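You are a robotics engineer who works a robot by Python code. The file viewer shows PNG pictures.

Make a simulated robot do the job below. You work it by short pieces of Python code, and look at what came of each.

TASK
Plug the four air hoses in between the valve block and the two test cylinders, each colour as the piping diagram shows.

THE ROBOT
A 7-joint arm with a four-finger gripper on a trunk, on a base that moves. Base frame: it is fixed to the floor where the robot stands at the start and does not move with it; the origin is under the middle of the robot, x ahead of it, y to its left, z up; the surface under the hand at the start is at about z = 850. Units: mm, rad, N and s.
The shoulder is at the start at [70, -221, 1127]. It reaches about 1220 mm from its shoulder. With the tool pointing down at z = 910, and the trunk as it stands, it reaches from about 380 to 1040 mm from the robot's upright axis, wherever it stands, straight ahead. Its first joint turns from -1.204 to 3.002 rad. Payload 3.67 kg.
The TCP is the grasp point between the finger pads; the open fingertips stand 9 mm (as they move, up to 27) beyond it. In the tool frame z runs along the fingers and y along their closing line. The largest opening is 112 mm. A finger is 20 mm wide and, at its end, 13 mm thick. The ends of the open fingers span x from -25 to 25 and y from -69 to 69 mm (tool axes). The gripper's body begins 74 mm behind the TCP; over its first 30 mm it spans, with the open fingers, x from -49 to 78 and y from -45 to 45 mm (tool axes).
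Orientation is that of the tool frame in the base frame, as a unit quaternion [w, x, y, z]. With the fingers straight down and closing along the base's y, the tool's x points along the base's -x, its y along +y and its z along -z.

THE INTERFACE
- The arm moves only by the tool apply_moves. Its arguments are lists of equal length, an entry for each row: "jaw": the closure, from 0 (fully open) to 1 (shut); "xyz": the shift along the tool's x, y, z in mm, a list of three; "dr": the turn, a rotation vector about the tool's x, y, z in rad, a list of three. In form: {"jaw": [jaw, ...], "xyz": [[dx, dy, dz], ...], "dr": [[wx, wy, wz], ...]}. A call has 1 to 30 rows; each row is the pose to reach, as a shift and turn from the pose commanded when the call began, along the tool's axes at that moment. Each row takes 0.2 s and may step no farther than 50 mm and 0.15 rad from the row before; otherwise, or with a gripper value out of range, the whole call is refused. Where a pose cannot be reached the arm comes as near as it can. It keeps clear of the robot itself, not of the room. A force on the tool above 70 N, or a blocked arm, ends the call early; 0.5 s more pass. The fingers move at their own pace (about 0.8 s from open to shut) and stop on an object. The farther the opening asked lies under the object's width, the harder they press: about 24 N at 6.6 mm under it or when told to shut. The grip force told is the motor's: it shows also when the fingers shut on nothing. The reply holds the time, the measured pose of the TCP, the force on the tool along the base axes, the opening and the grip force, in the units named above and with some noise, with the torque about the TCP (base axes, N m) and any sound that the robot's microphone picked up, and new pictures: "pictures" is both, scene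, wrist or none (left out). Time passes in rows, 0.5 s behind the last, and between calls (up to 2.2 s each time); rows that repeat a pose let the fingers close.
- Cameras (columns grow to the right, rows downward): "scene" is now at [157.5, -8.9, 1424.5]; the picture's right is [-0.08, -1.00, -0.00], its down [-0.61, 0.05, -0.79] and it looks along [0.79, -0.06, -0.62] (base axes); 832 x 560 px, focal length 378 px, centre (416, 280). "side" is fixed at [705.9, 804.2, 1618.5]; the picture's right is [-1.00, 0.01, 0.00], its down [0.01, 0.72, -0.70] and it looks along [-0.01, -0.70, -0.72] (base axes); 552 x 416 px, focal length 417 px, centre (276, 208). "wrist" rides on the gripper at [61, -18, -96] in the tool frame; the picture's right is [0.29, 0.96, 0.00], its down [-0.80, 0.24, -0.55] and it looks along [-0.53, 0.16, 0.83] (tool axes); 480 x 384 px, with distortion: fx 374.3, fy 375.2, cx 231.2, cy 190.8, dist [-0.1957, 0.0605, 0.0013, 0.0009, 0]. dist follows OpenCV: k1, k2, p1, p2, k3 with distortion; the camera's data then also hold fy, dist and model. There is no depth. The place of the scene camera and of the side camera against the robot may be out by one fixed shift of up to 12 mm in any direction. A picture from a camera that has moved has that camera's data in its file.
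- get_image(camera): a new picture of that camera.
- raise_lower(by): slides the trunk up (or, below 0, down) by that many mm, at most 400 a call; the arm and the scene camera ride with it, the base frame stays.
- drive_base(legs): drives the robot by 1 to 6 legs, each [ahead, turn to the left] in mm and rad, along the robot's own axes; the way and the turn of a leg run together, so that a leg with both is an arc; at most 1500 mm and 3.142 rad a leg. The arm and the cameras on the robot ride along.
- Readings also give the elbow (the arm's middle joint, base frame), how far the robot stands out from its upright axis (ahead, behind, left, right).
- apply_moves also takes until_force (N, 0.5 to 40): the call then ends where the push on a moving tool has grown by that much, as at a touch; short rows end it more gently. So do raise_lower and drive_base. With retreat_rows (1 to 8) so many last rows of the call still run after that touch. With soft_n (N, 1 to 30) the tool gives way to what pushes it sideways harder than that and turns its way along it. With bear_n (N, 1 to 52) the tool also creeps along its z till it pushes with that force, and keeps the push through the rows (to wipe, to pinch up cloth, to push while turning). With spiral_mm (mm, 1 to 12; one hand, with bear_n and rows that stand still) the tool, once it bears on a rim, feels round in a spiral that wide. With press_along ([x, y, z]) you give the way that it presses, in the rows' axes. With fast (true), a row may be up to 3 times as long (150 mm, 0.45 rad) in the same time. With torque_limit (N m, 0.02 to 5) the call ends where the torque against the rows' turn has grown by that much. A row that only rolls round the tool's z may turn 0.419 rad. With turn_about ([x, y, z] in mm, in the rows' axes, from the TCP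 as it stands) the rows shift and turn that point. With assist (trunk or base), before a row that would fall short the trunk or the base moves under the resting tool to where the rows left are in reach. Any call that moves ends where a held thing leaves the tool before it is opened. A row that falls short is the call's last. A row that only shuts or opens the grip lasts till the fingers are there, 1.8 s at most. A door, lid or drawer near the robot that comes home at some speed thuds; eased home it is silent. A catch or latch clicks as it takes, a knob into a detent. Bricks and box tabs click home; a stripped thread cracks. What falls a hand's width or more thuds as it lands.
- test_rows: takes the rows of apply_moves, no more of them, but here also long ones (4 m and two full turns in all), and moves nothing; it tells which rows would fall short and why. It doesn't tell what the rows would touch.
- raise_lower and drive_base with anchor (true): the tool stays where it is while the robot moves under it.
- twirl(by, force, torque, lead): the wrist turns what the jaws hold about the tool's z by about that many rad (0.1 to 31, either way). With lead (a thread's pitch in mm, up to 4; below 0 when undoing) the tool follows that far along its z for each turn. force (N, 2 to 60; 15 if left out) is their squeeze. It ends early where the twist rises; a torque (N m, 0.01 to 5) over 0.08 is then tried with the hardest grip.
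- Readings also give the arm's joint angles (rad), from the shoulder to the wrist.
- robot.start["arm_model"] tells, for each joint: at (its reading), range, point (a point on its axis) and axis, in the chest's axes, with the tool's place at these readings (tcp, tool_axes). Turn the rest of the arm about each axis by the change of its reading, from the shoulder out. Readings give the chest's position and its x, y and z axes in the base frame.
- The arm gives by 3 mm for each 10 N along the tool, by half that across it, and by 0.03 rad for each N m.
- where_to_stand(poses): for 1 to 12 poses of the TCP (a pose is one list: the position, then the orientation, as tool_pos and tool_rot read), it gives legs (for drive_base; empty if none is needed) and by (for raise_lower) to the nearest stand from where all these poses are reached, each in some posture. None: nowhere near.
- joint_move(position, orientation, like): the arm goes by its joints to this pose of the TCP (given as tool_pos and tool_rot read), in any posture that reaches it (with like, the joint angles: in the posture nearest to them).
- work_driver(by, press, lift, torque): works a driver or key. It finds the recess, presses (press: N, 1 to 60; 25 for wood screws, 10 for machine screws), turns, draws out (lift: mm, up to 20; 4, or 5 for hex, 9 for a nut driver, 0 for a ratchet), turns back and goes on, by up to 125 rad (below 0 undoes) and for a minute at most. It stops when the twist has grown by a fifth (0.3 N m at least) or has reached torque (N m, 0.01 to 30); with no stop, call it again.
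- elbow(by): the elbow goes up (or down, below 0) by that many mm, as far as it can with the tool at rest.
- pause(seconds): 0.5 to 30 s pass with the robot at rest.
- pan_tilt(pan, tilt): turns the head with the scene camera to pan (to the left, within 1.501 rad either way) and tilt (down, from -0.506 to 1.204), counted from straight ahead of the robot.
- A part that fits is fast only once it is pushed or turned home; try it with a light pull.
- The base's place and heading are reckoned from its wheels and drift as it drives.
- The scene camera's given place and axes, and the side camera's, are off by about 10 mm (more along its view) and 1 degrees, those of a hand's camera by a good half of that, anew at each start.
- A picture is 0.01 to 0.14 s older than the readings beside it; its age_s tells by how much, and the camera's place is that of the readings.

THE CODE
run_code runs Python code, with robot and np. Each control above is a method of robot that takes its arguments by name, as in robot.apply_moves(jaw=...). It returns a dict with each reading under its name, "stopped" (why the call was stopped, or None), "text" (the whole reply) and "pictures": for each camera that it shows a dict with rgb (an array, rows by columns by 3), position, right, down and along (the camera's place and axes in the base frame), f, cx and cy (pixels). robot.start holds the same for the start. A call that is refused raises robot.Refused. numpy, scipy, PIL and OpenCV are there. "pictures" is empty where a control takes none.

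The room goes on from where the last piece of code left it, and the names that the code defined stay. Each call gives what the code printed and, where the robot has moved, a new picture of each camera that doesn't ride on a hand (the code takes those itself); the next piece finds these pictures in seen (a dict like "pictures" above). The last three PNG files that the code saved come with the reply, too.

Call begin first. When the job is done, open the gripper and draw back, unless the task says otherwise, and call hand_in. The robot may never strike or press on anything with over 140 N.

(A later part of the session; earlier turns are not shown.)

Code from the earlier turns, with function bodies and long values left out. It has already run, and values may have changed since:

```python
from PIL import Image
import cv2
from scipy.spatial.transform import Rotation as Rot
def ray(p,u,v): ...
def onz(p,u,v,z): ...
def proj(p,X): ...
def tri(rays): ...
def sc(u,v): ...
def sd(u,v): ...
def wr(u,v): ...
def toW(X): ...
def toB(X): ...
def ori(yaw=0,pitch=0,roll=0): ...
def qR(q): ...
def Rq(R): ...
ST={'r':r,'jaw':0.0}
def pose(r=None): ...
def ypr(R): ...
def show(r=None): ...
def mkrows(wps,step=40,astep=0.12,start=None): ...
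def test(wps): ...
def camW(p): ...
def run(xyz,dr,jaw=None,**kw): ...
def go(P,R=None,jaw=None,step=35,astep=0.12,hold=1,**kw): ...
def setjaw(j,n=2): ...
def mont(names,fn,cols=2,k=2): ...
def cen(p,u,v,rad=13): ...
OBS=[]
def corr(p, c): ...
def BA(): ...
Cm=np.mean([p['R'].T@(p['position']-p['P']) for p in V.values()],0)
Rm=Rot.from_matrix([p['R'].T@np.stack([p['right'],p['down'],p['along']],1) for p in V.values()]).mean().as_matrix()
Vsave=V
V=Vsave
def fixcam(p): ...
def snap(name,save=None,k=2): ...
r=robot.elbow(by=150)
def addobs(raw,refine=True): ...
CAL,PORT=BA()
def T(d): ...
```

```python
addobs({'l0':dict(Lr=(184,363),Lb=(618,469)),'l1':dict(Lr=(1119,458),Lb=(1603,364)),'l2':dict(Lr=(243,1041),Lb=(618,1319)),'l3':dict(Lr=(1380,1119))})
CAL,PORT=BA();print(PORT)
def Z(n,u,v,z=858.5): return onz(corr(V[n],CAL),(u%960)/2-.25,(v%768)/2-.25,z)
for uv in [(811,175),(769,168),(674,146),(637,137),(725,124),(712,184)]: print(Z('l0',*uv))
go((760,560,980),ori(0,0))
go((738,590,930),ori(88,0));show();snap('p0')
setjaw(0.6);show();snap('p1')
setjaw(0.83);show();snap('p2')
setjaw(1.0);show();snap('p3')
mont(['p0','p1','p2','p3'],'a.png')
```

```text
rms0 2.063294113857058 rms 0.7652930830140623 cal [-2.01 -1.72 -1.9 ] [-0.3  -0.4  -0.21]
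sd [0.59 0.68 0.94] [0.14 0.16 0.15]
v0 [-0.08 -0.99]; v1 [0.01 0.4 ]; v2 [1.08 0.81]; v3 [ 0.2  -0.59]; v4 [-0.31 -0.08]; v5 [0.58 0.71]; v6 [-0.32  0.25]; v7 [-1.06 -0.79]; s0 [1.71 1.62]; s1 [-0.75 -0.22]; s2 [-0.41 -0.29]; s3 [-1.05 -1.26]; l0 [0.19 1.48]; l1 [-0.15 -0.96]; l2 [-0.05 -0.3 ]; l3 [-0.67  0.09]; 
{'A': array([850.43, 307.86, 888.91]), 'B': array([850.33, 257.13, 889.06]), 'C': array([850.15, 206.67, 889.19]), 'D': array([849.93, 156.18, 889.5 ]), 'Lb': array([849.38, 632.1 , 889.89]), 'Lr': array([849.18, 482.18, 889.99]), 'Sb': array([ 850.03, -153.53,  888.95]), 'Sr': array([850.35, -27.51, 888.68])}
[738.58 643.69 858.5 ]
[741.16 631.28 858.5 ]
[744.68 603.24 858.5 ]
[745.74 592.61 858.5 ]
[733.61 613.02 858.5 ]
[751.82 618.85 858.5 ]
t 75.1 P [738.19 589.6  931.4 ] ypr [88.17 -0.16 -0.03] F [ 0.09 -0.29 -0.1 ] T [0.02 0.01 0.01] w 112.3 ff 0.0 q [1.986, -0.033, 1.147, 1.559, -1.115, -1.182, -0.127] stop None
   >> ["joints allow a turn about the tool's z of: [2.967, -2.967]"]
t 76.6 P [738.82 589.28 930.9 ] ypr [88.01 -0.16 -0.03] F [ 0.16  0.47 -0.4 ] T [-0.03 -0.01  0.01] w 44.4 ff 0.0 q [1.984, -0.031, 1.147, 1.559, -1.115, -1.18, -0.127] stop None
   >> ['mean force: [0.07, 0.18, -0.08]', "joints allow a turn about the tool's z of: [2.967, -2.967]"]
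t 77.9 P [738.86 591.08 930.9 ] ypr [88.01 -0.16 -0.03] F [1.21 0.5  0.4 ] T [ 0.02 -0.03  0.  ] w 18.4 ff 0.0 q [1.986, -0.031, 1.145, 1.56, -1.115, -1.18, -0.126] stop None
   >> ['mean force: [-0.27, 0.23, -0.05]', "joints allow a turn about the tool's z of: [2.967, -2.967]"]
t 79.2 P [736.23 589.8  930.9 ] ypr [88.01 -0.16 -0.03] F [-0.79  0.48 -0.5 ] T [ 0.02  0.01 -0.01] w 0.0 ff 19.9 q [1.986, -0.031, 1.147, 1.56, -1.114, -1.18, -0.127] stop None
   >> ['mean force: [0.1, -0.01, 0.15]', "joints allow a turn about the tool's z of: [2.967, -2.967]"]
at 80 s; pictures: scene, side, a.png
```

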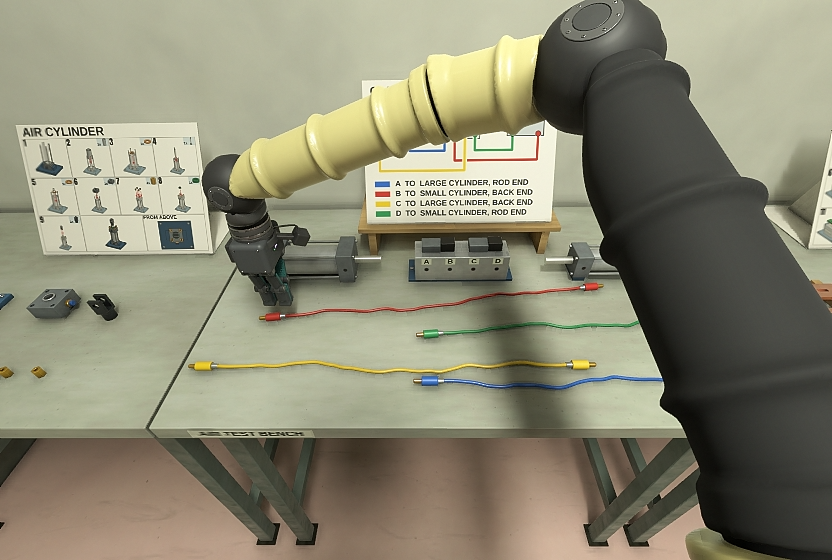

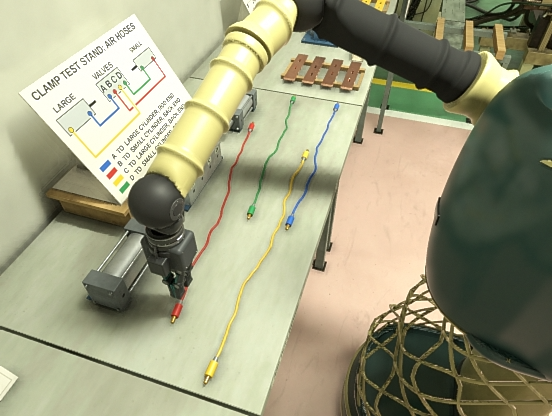

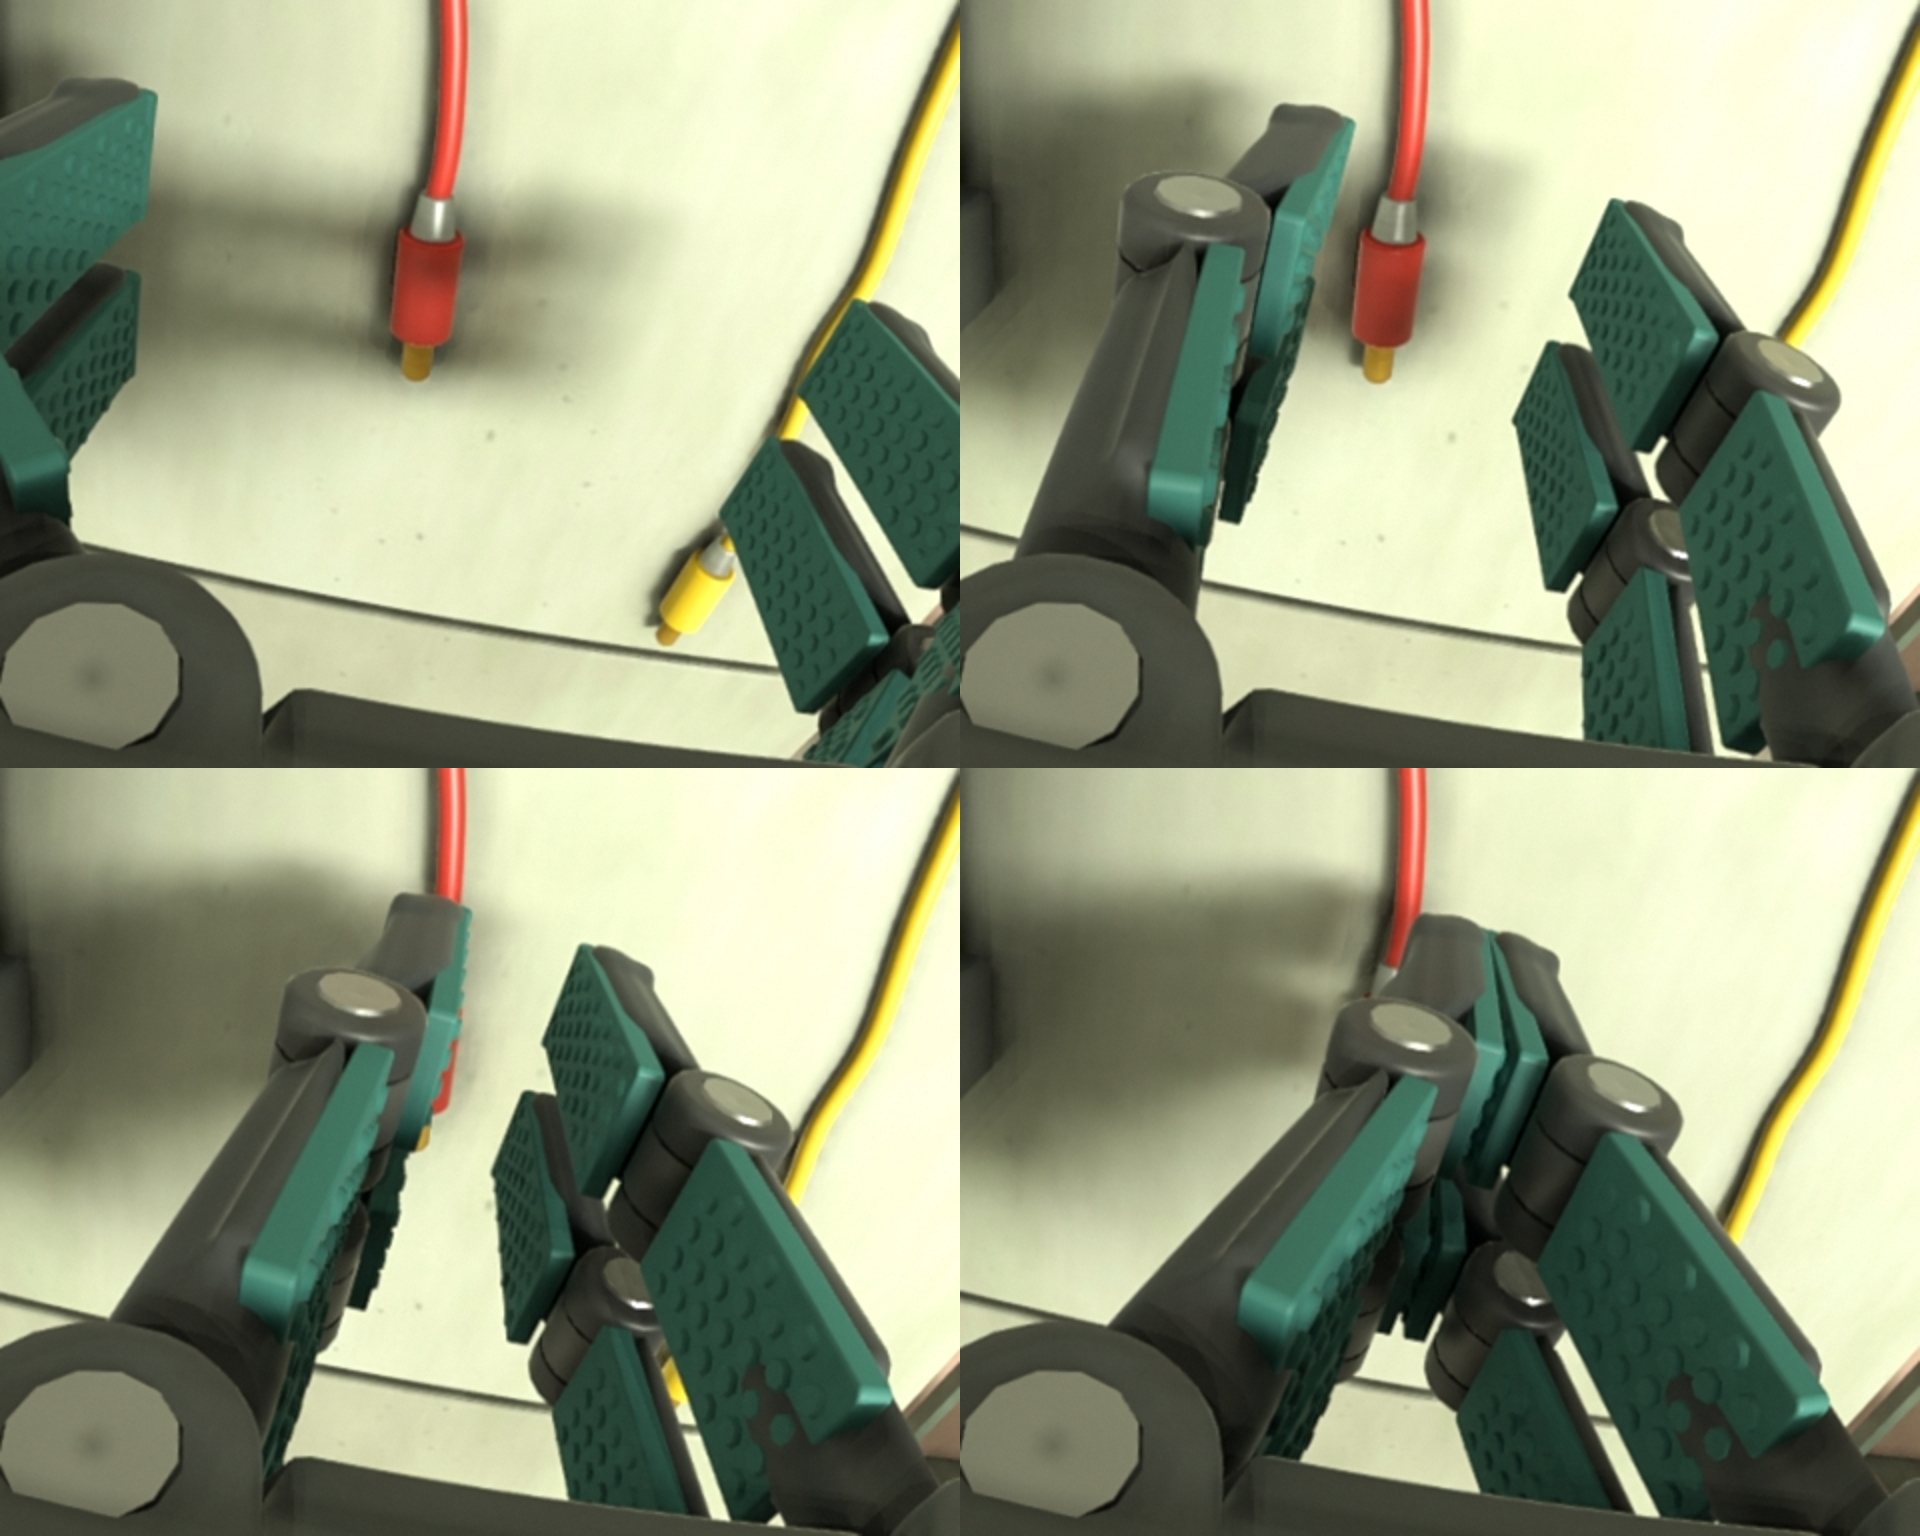

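```python
def toolcam(c=None):
    p=dict(V['p0']);p['P']=np.zeros(3);p['R']=np.eye(3);fixcam(p);return corr(p,CAL if c is None else c)
def px(u,v): return (u%960)/2-.25,(v%768)/2-.25
def ony(u,v,y):
    o,d=ray(toolcam(),*px(u,v));return o+d*(y-o[1])/d[1]
def onx(u,v,x):
    o,d=ray(toolcam(),*px(u,v));return o+d*(x-o[0])/d[0]
for w,pts in [(18.4,[(583,945),(543,1043),(525,1092),(492,1170)]),(44.4,[(1613,199),(1569,294),(1547,342),(1512,418)]),(112.3,[(855,299),(797,392),(771,437),(720,512)])]:
    print(w,[ony(*uv,w/2) for uv in pts],[onx(*uv,x) for uv,x in zip(pts,(25,5,-5,-25))])
print([onx(*uv,25) for uv in [(471,910),(1355,121),(157,95),(1490,932)]])
for uv in [(415,381),(419,340),(431,236),(435,197),(394,285),(458,290)]: print(Z('p0',*uv))
Image.fromarray(V['p0']['rgb']).crop((170,80,260,200)).resize((900,1200),Image.BICUBIC).save('a.png')
```

```text
18.4 [array([25.52,  9.2 , 22.5 ]), array([ 5.97,  9.2 , 23.62]), array([-4.05,  9.2 , 22.72]), array([-23.77,   9.2 ,  24.41])] [array([25.  ,  9.67, 24.43]), array([ 5.  ,  9.75, 25.88]), array([-5.  ,  9.65, 24.56]), array([-25.  ,   9.64,  26.25])]
44.4 [array([25.47, 22.2 , 23.07]), array([ 5.83, 22.2 , 24.01]), array([-5.05, 22.2 , 24.27]), array([-24.11,  22.2 ,  24.59])] [array([25.  , 22.81, 24.79]), array([ 5.  , 22.87, 25.94]), array([-5.  , 22.16, 24.16]), array([-25.  ,  22.66,  25.91])]
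112.3 [array([25.12, 56.15,  7.06]), array([ 5.53, 56.15,  7.24]), array([-4.39, 56.15,  6.55]), array([-24.21,  56.15,   6.98])] [array([25.  , 56.43,  7.45]), array([ 5.  , 56.92,  8.3 ]), array([-5.  , 56.9 ,  7.57]), array([-25.  ,  56.89,   7.99])]
[array([ 25.  , -10.13,  24.9 ]), array([ 25.  , -23.1 ,  24.37]), array([ 25.  , -56.34,   5.99]), array([25.  ,  0.02, 22.36])]
[741.8  644.81 858.5 ]
[743.64 631.8  858.5 ]
[747.44 602.23 858.5 ]
[748.87 592.22 858.5 ]
[753.44 617.63 858.5 ]
[737.34 614.85 858.5 ]
at 80 s; pictures: a.png
```

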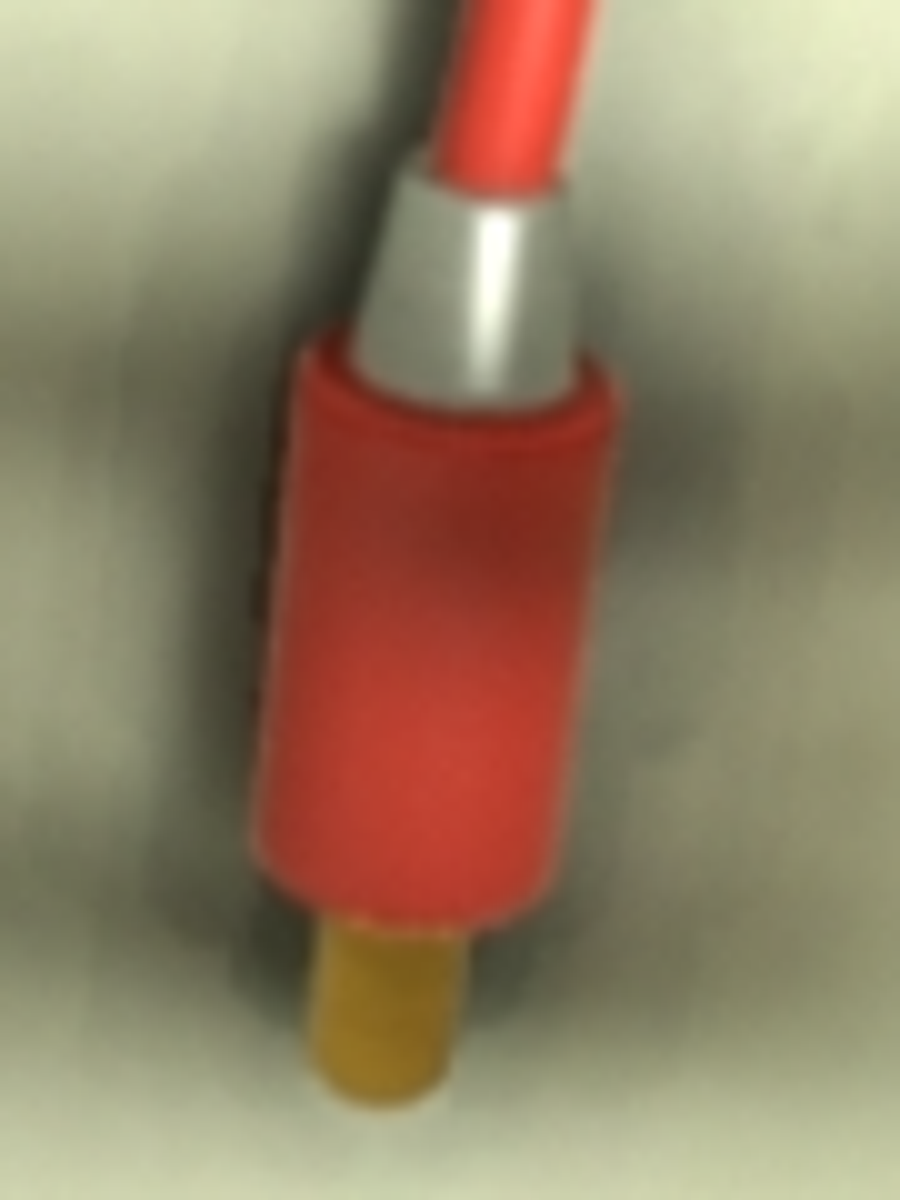

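```python
def dirv(yaw,el=0): 
    a,e=np.radians(yaw),np.radians(el);return np.array([np.cos(a)*np.cos(e),np.sin(a)*np.cos(e),np.sin(e)])
def circ(C,d,r,n=40):
    a=np.cross(d,[0.01,0.02,1.]);a/=np.linalg.norm(a);b=np.cross(d,a);t=np.linspace(0,2*np.pi,n)
    return C+r*(np.outer(np.cos(t),a)+np.outer(np.sin(t),b))
PROF={'nose':[(0,4),(12.5,4),(14.2,3.2),(15,2)],'sleeve':[(0,7.3),(-0.8,8),(-27.2,8),(-28,7.3)],'ferr':[(-28,6),(-38,4.3)]}
def hulls(cam,F,d):
    return {k:cv2.convexHull(proj(cam,np.vstack([circ(F+d*s_,d,r_) for s_,r_ in pr])).astype(np.float32))[:,0] for k,pr in PROF.items()}
def overlay(p,fn,polys=(),pts=(),box=None,k=4):
    im=cv2.resize(p['rgb'],None,fx=k,fy=k,interpolation=cv2.INTER_CUBIC)
    for h in polys: cv2.polylines(im,[np.round(((np.array(h)+.5)*k-.5)*16).astype(np.int32)],True,(255,0,255),1,cv2.LINE_AA,4)
    for u,v in pts: cv2.drawMarker(im,(int((u+.5)*k),int((v+.5)*k)),(0,255,255),cv2.MARKER_CROSS,14,1)
    if box: im=im[box[1]*k:box[3]*k,box[0]*k:box[2]*k]
    if fn: Image.fromarray(im).save(fn)
    return im
HUE={'red':(2,12),'green':(135,25),'blue':(218,20),'yellow':(48,12)}
def cmask(p,col):
    hsv=cv2.cvtColor(p['rgb'].astype(np.float32)/255,cv2.COLOR_RGB2HSV);h0,dh=HUE[col]
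    near=lambda h0,dh:np.abs((hsv[...,0]-h0+180)%360-180)<dh
    m=(near(h0,dh)&(hsv[...,1]>0.42)&(hsv[...,2]>0.2))
    b=near(40,14)&(hsv[...,1]>0.55)&(hsv[...,2]>0.25)
    return m,b
def rend(cam,F,d,k=3):
    H=hulls(cam,F,d);out={}
    for n,h in H.items():
        m=np.zeros((384*k,480*k),np.uint8);cv2.fillConvexPoly(m,np.round(((h+.5)*k-.5)*16).astype(np.int32),255,cv2.LINE_AA,4)
        out[n]=cv2.resize(m,(480,384),interpolation=cv2.INTER_AREA)/255.
    return out
from scipy.optimize import minimize
ZP=858.
def fitplug(name,col,F,yaw,z=None,fn='a.png'):
    z=z or ZP
    p=V[name];cam=corr(p,CAL);m,b=cmask(p,col);M=(m|b).astype(float)
    def cost(x):
        o=rend(cam,np.array([x[0],x[1],z]),dirv(x[2]),2);u=np.maximum(o['nose'],o['sleeve'])*(1-o['ferr'])
        return -(u*(2*M-1)).sum()
    x=np.array([F[0],F[1],yaw],float)
    for sz in (4,1):
        x=minimize(cost,x,method='Nelder-Mead',options=dict(initial_simplex=x+np.vstack([np.zeros(3),np.diag([sz,sz,sz*1.5])]),xatol=.05,fatol=2)).x
    F=np.array([x[0],x[1],z])
    overlay(p,fn,hulls(cam,F,dirv(x[2])).values(),k=3)
    print('fit',name,F,x[2],'in tool',p['R'].T@(F-p['P']));return F,x[2]
F,yw=fitplug('p0','red',(743.5,629.5),97.7,fn='b.png')
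GX=28.
setjaw(0.62)
go(np.r_[(F-dirv(yw)*GX)[:2],897],ori(yw,0));show();snap('h')
F,yw=fitplug('h','red',F,yw)
```

```text
fit p0 [743.9  628.96 858.  ] 97.3003216157503 in tool [-39.8   -4.18  73.19]
t 81.6 P [749.89 601.49 895.8 ] ypr [97.24 -0.16 -0.02] F [ 0.89  0.5  -0.3 ] T [-0.03  0.01  0.01] w 42.9 ff 0.0 q [1.923, -0.056, 1.14, 1.511, -1.161, -1.173, -0.29] stop None
   >> ["joints allow a turn about the tool's z of: [3.316, -2.793]"]
fit h [743.39 629.63 858.  ] 97.72042210639604 in tool [-28.85   2.64  37.86]
at 82 s; pictures: scene, side, b.png, a.png
```

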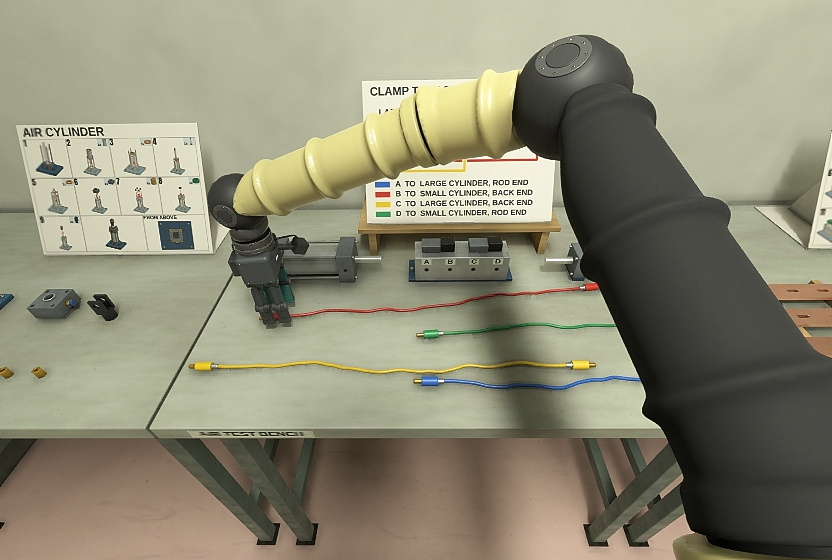

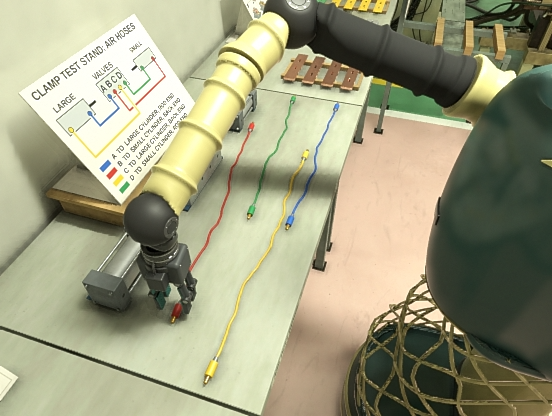

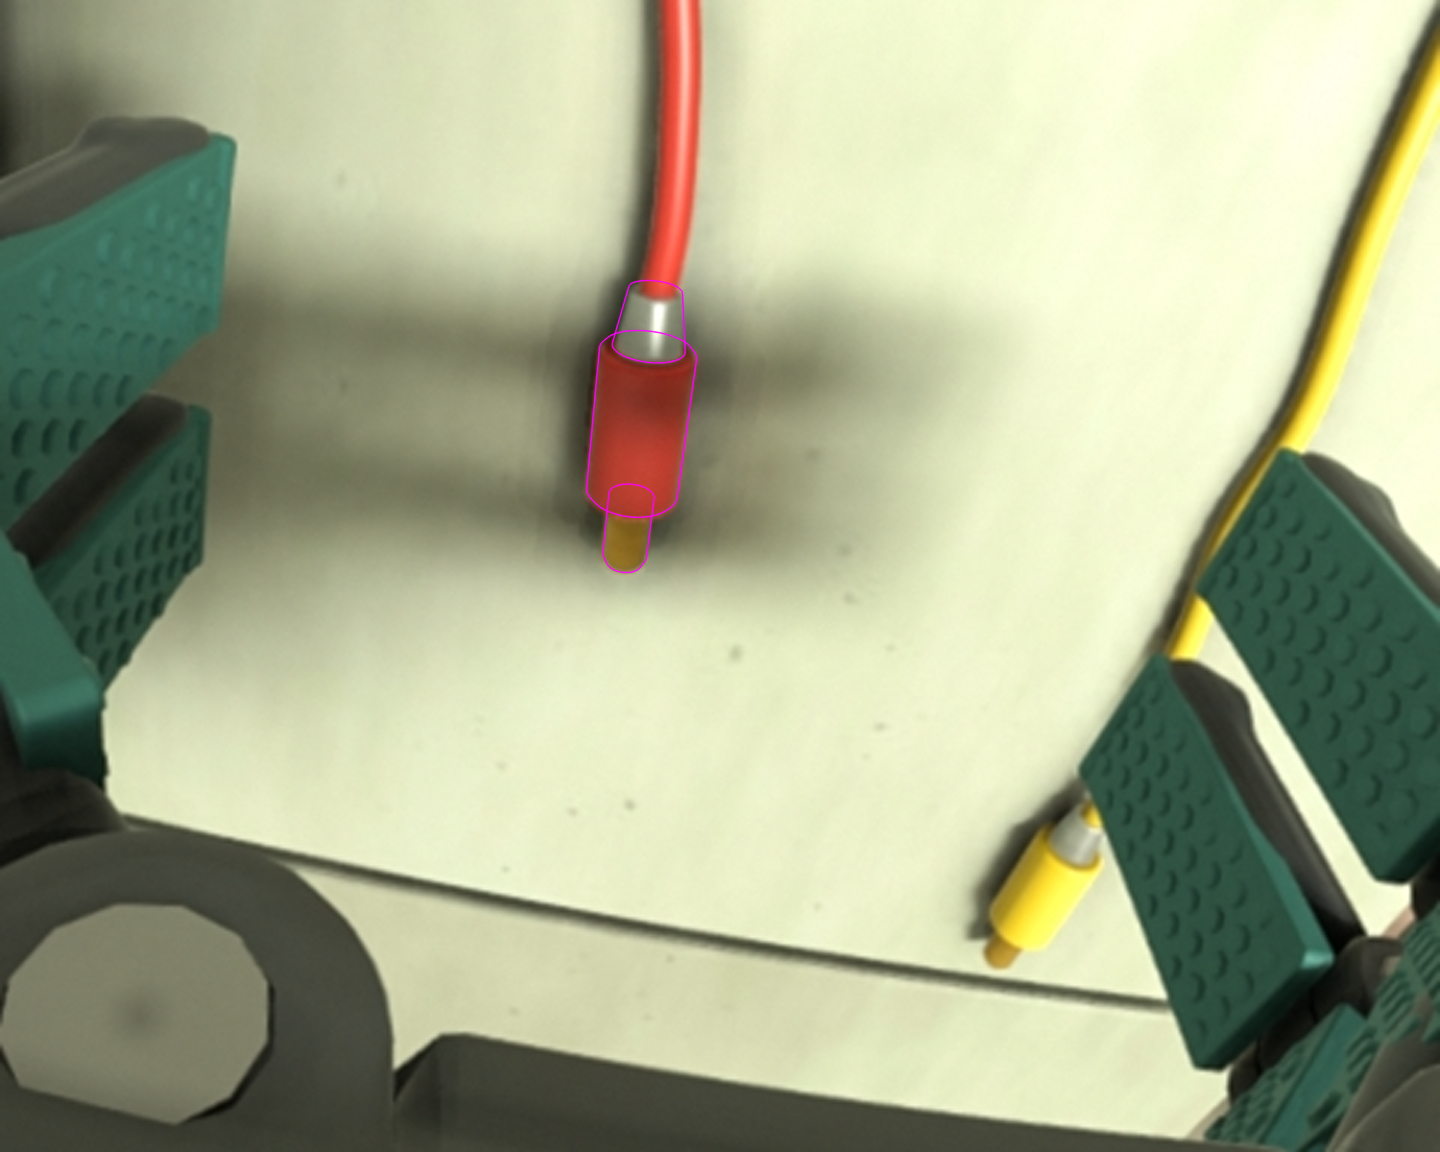

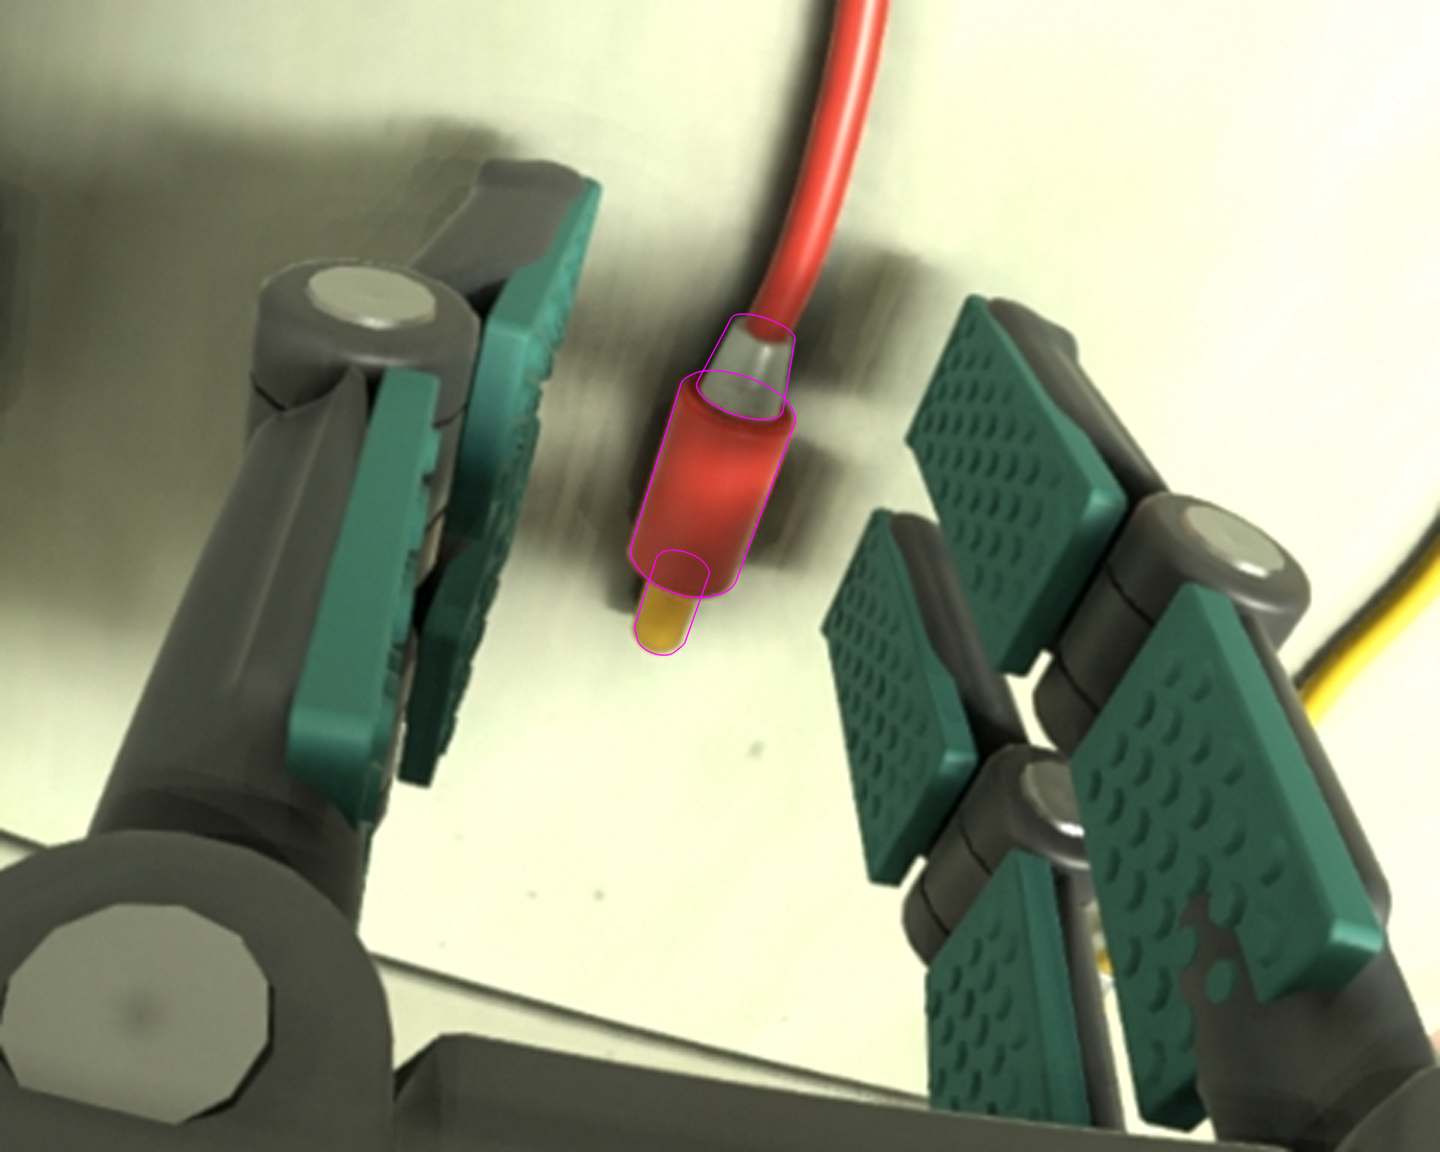

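```python
def rel(dw,n=1,hold=0,jaw=None,**kw):
    P,R=pose();d=R.T@np.array(dw,float)
    xyz=[(d*(i+1)/n).tolist() for i in range(n)];xyz+=[xyz[-1]]*hold
    return run(xyz,[[0,0,0]]*len(xyz),jaw,**kw)
go(np.r_[(F-dirv(yw)*GX)[:2],884],ori(yw,0));show()
rel((0,0,-14),n=14,until_force=3);show()
snap('h2');show()
F,yw=fitplug('h2','red',F,yw)
```

```text
t 82.8 P [746.29 601.58 886.3 ] ypr [97.49 -0.01  0.16] F [-0.89 -0.81 -0.1 ] T [0.04 0.01 0.02] w 42.9 ff 0.0 q [1.909, -0.058, 1.136, 1.517, -1.176, -1.166, -0.286] stop None
   >> ["joints allow a turn about the tool's z of: [3.316, -2.793]"]
t 85.4 P [747.74 601.63 878.5 ] ypr [97.49  0.07  0.09] F [-0.42 -0.98  1.8 ] T [ 0.03 -0.    0.02] w 42.9 ff 0.1 q [1.904, -0.061, 1.126, 1.515, -1.18, -1.154, -0.284] stop stopped in row 11: the force on the tool changed by as much as was asked; the commanded pose now lies on the row's line, as far along as the tool got
   >> ["joints allow a turn about the tool's z of: [3.316, -2.793]", "stopped in row 11: the force on the tool changed by as much as was asked; the commanded pose now lies on the row's line, as far along as the tool got"]
t 85.9 P [747.74 601.63 878.5 ] ypr [97.49  0.07  0.09] F [-0.54 -0.28  0.3 ] T [0.04 0.01 0.04] w 42.9 ff 0.0 q [1.904, -0.061, 1.126, 1.515, -1.18, -1.154, -0.284] stop None
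   >> ['mean force: [0.11, 0.17, 0.63]']
fit h2 [744.01 630.43 858.  ] 96.88988373915541 in tool [-29.02  -0.09  20.54]
at 86 s; pictures: scene, side, a.png
```

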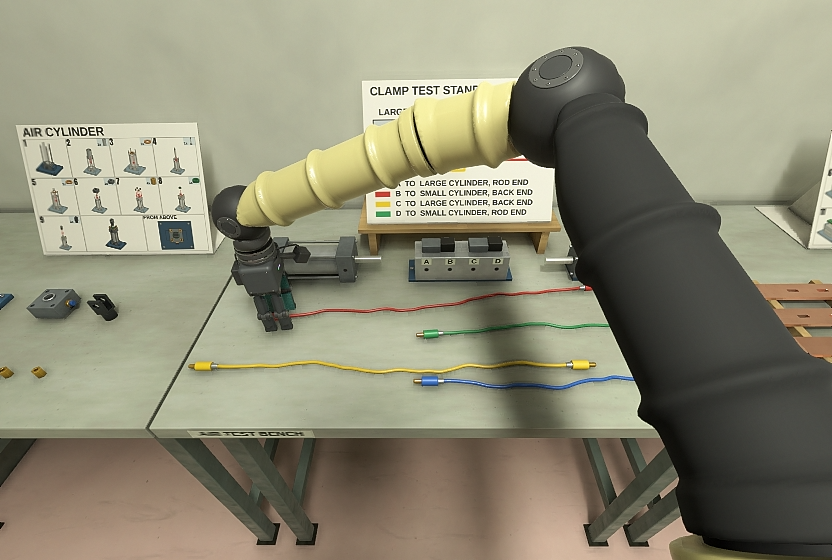

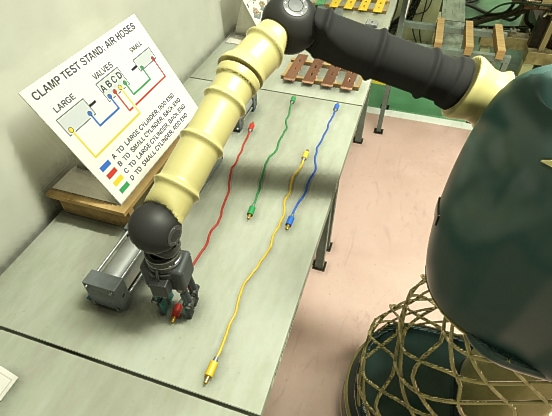

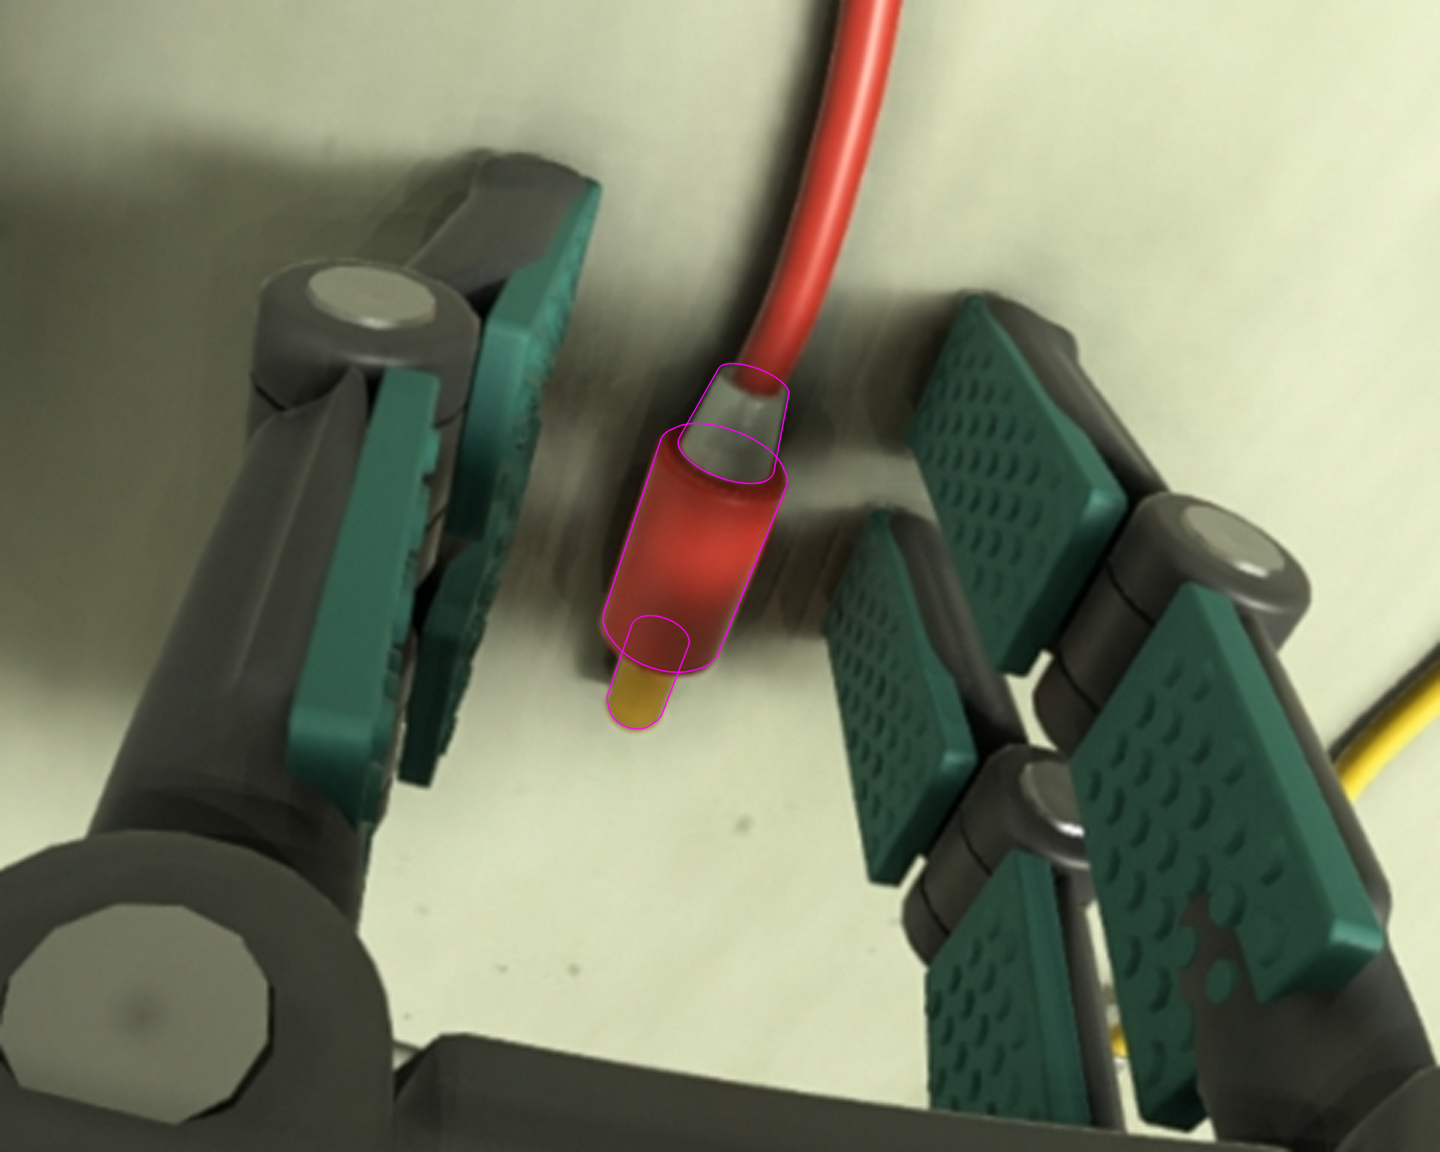

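```python
rel((0,0,1.0),n=1,hold=1)
setjaw(0.8);setjaw(1.0,3);show();snap('g0')
rel((0,0,30),n=3,hold=1);show();snap('g1')
def fithand(name,col,x0=(-29,21,0,0,0),fn='a.png',free=(0,1,2,3,4)):
    p=V[name];cam=toolcam();m,b=cmask(p,col);M=(m|b).astype(float)
    x0=np.array(x0,float);free=list(free)
    def mdl(y):
        x=x0.copy();x[free]=y
        d=Rot.from_euler('zy',[x[3],x[2]],degrees=True).apply([-1,0,0]);return x,np.array([x[0],x[4],x[1]]),d
    def cost(y):
        x,F,d=mdl(y);o=rend(cam,F,d,2);u=np.maximum(o['nose'],o['sleeve'])*(1-o['ferr'])
        return -(u*(2*M-1)).sum()
    y=x0[free]
    for sz in (2,.7):
        y=minimize(cost,y,method='Nelder-Mead',options=dict(initial_simplex=y+np.vstack([np.zeros(len(y)),np.eye(len(y))*sz]),xatol=.05,fatol=2)).x
    x,F,d=mdl(y);overlay(p,fn,hulls(cam,F,d).values(),k=3);print('hand',F,'pitch(down+)',x[2],'yaw',x[3],'tip',F+15*d);return F,d
Fh,dh=fithand('g0','red',fn='b.png',free=(0,1,3))
Fh,dh=fithand('g1','red',free=(0,1,3))
```

```text
t 88.2 P [747.58 601.47 878.3 ] ypr [97.49  0.07  0.09] F [-0.41  0.29 -0.2 ] T [ 0.01  0.01 -0.02] w 16.0 ff 24.3 q [1.904, -0.061, 1.126, 1.515, -1.178, -1.154, -0.286] stop None
   >> ['mean force: [-0.09, 0.17, -0.26]', "joints allow a turn about the tool's z of: [3.142, -2.793]"]
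t 89.7 P [747.05 601.51 908.2 ] ypr [97.49  0.07  0.09] F [-0.16 -0.79  1.  ] T [-0.   -0.02  0.01] w 16.0 ff 24.1 q [1.943, -0.052, 1.143, 1.52, -1.143, -1.176, -0.298] stop None
   >> ["joints allow a turn about the tool's z of: [3.142, -2.793]"]
hand [-30.34   0.    23.01] pitch(down+) 0.0 yaw 1.9697080276256718 tip [-45.34  -0.52  23.01]
hand [-31.5    0.    24.95] pitch(down+) 0.0 yaw 1.796623352259894 tip [-46.49  -0.47  24.95]
at 90 s; pictures: scene, side, b.png, a.png
```

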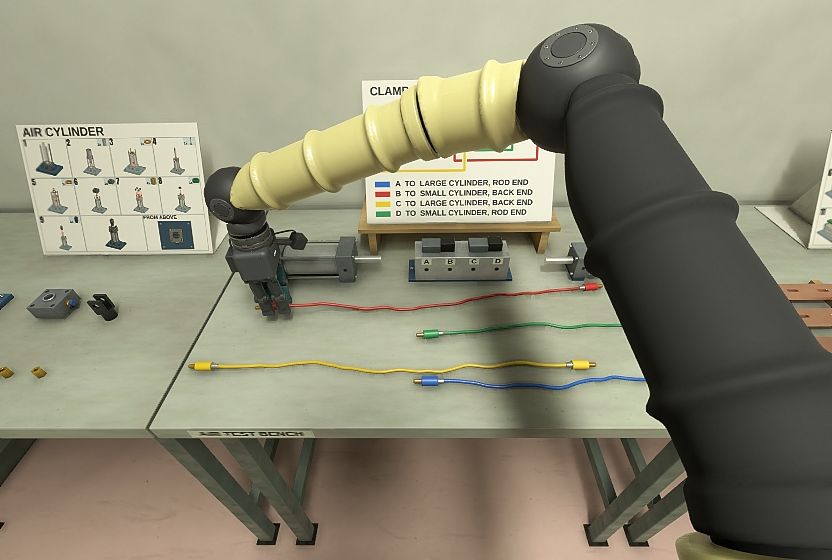

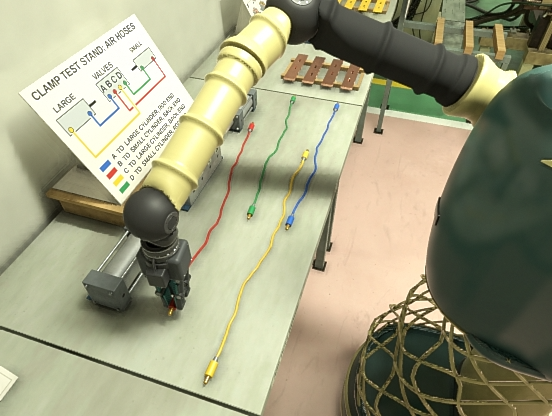

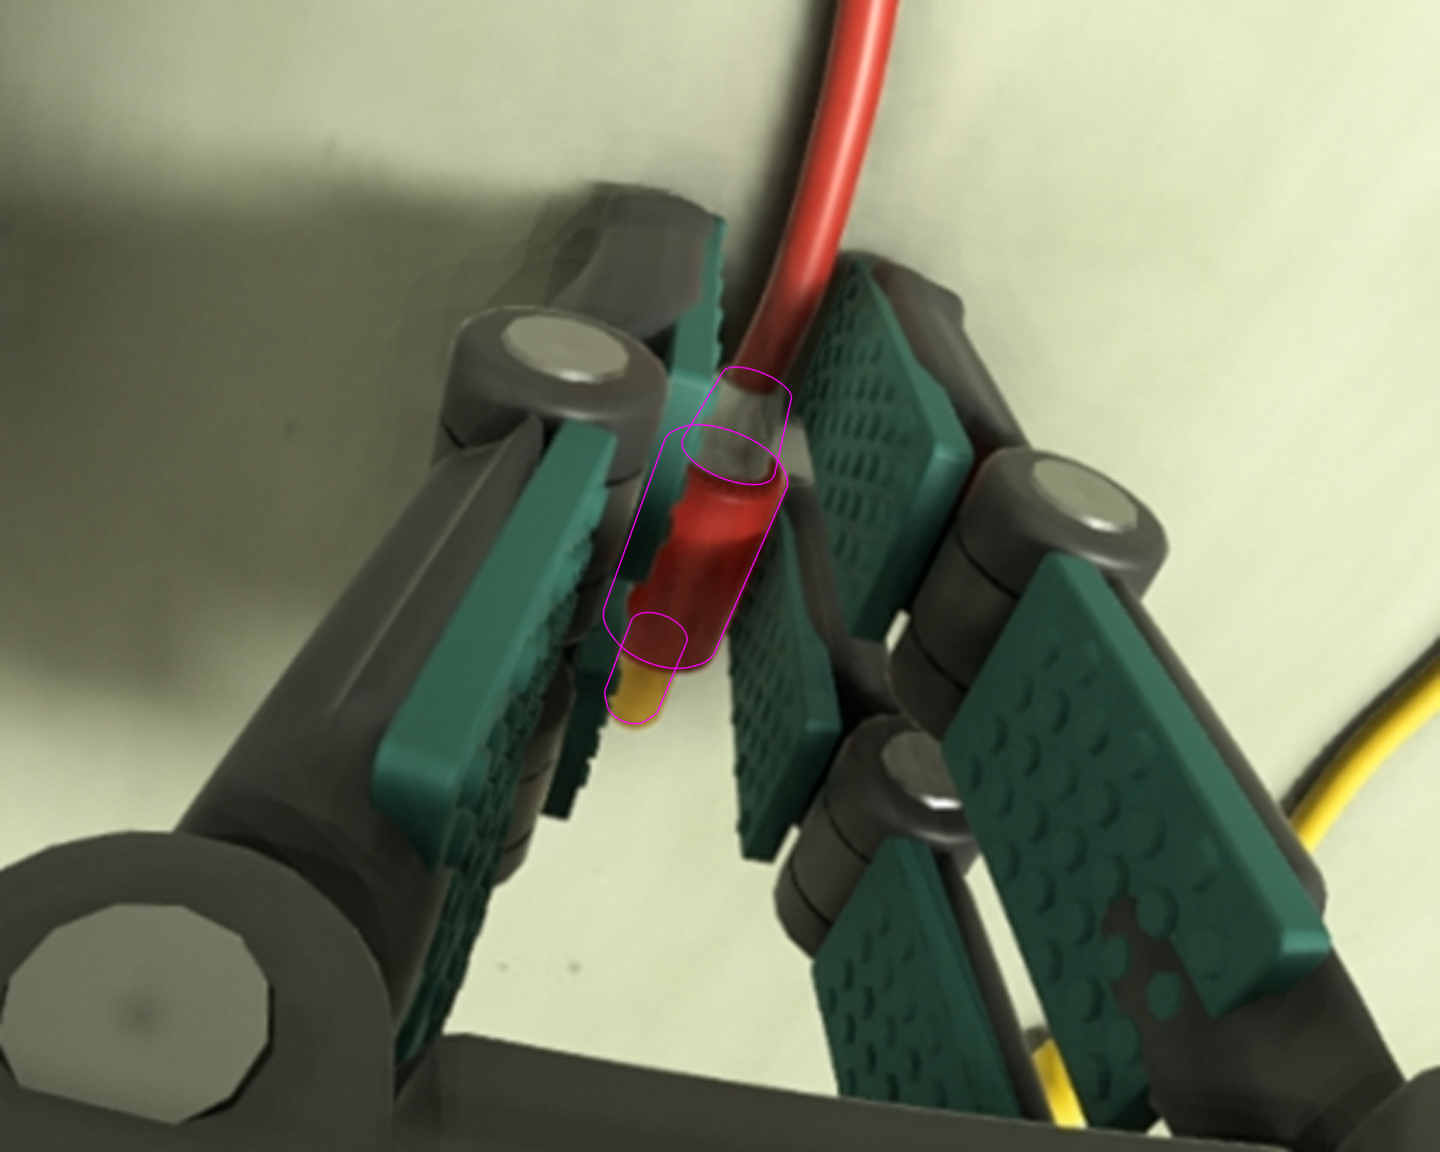

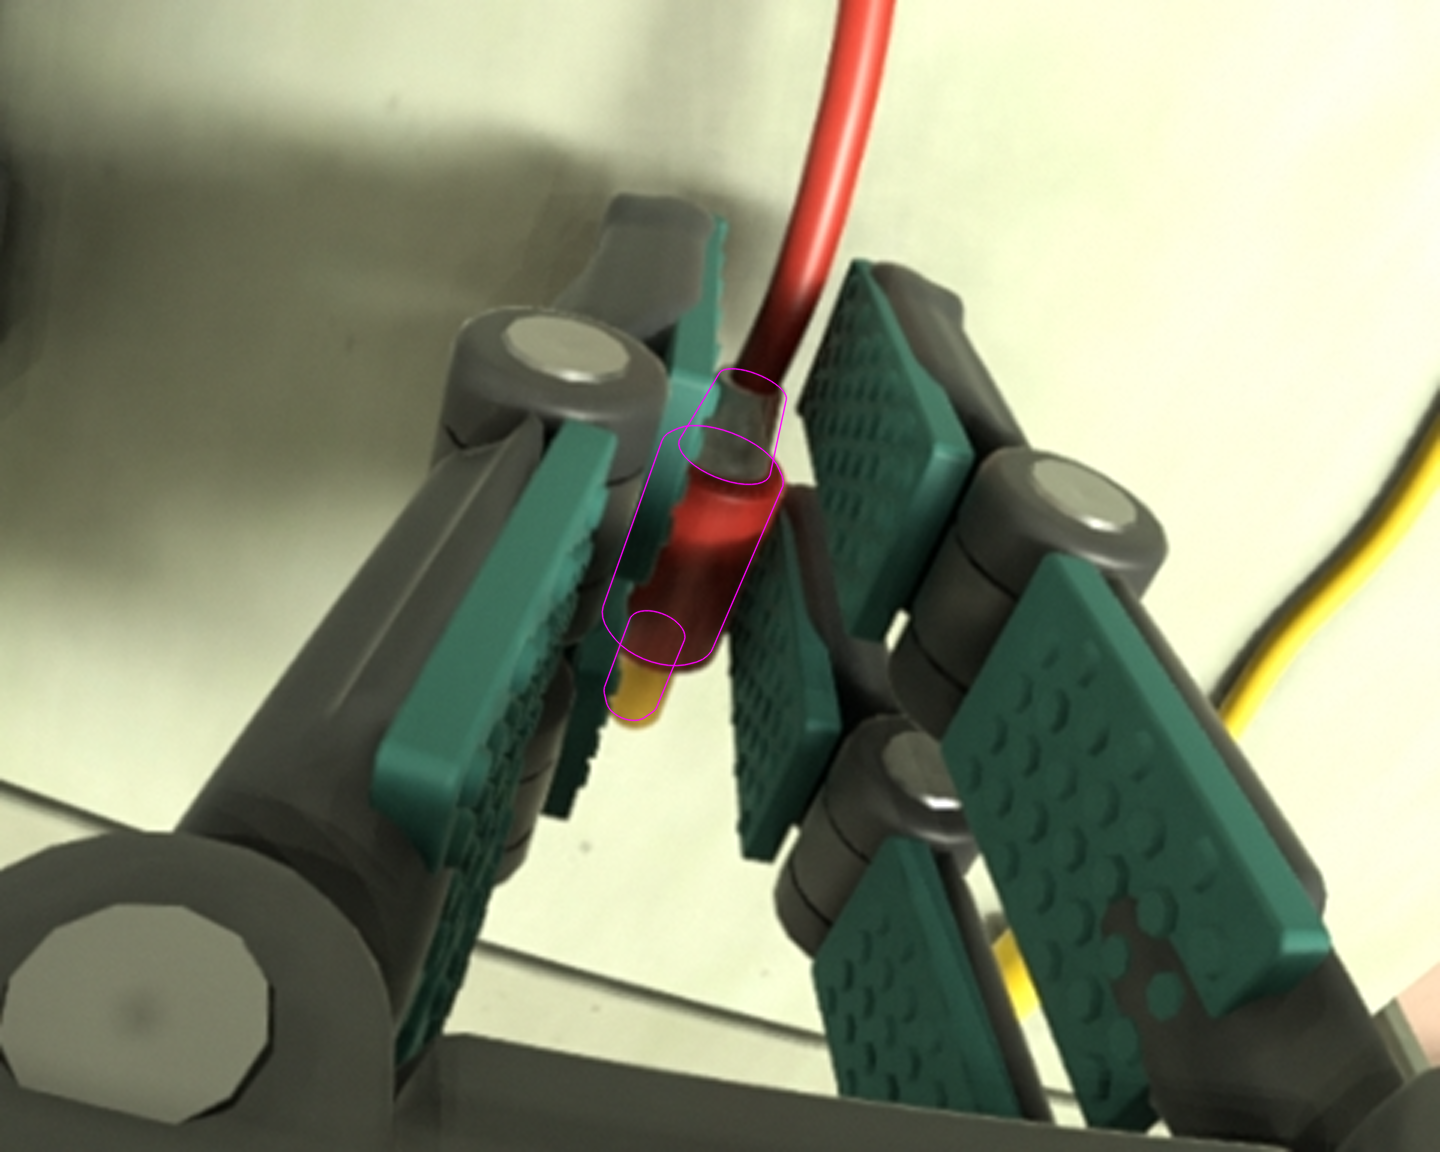

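```python
go((725,700,905),ori(97,0),step=12);show()
snap('g2','a.png')
```

```text
t 92.6 P [724.01 698.53 907.  ] ypr [97.57  0.37 -0.45] F [ 0.57  0.18 -0.3 ] T [-0.01 -0.    0.  ] w 16.0 ff 23.4 q [1.918, -0.223, 1.176, 1.36, -1.119, -1.203, -0.269] stop None
   >> ["joints allow a turn about the tool's z of: [2.269, -2.793]"]
at 93 s; pictures: scene, side, a.png
```

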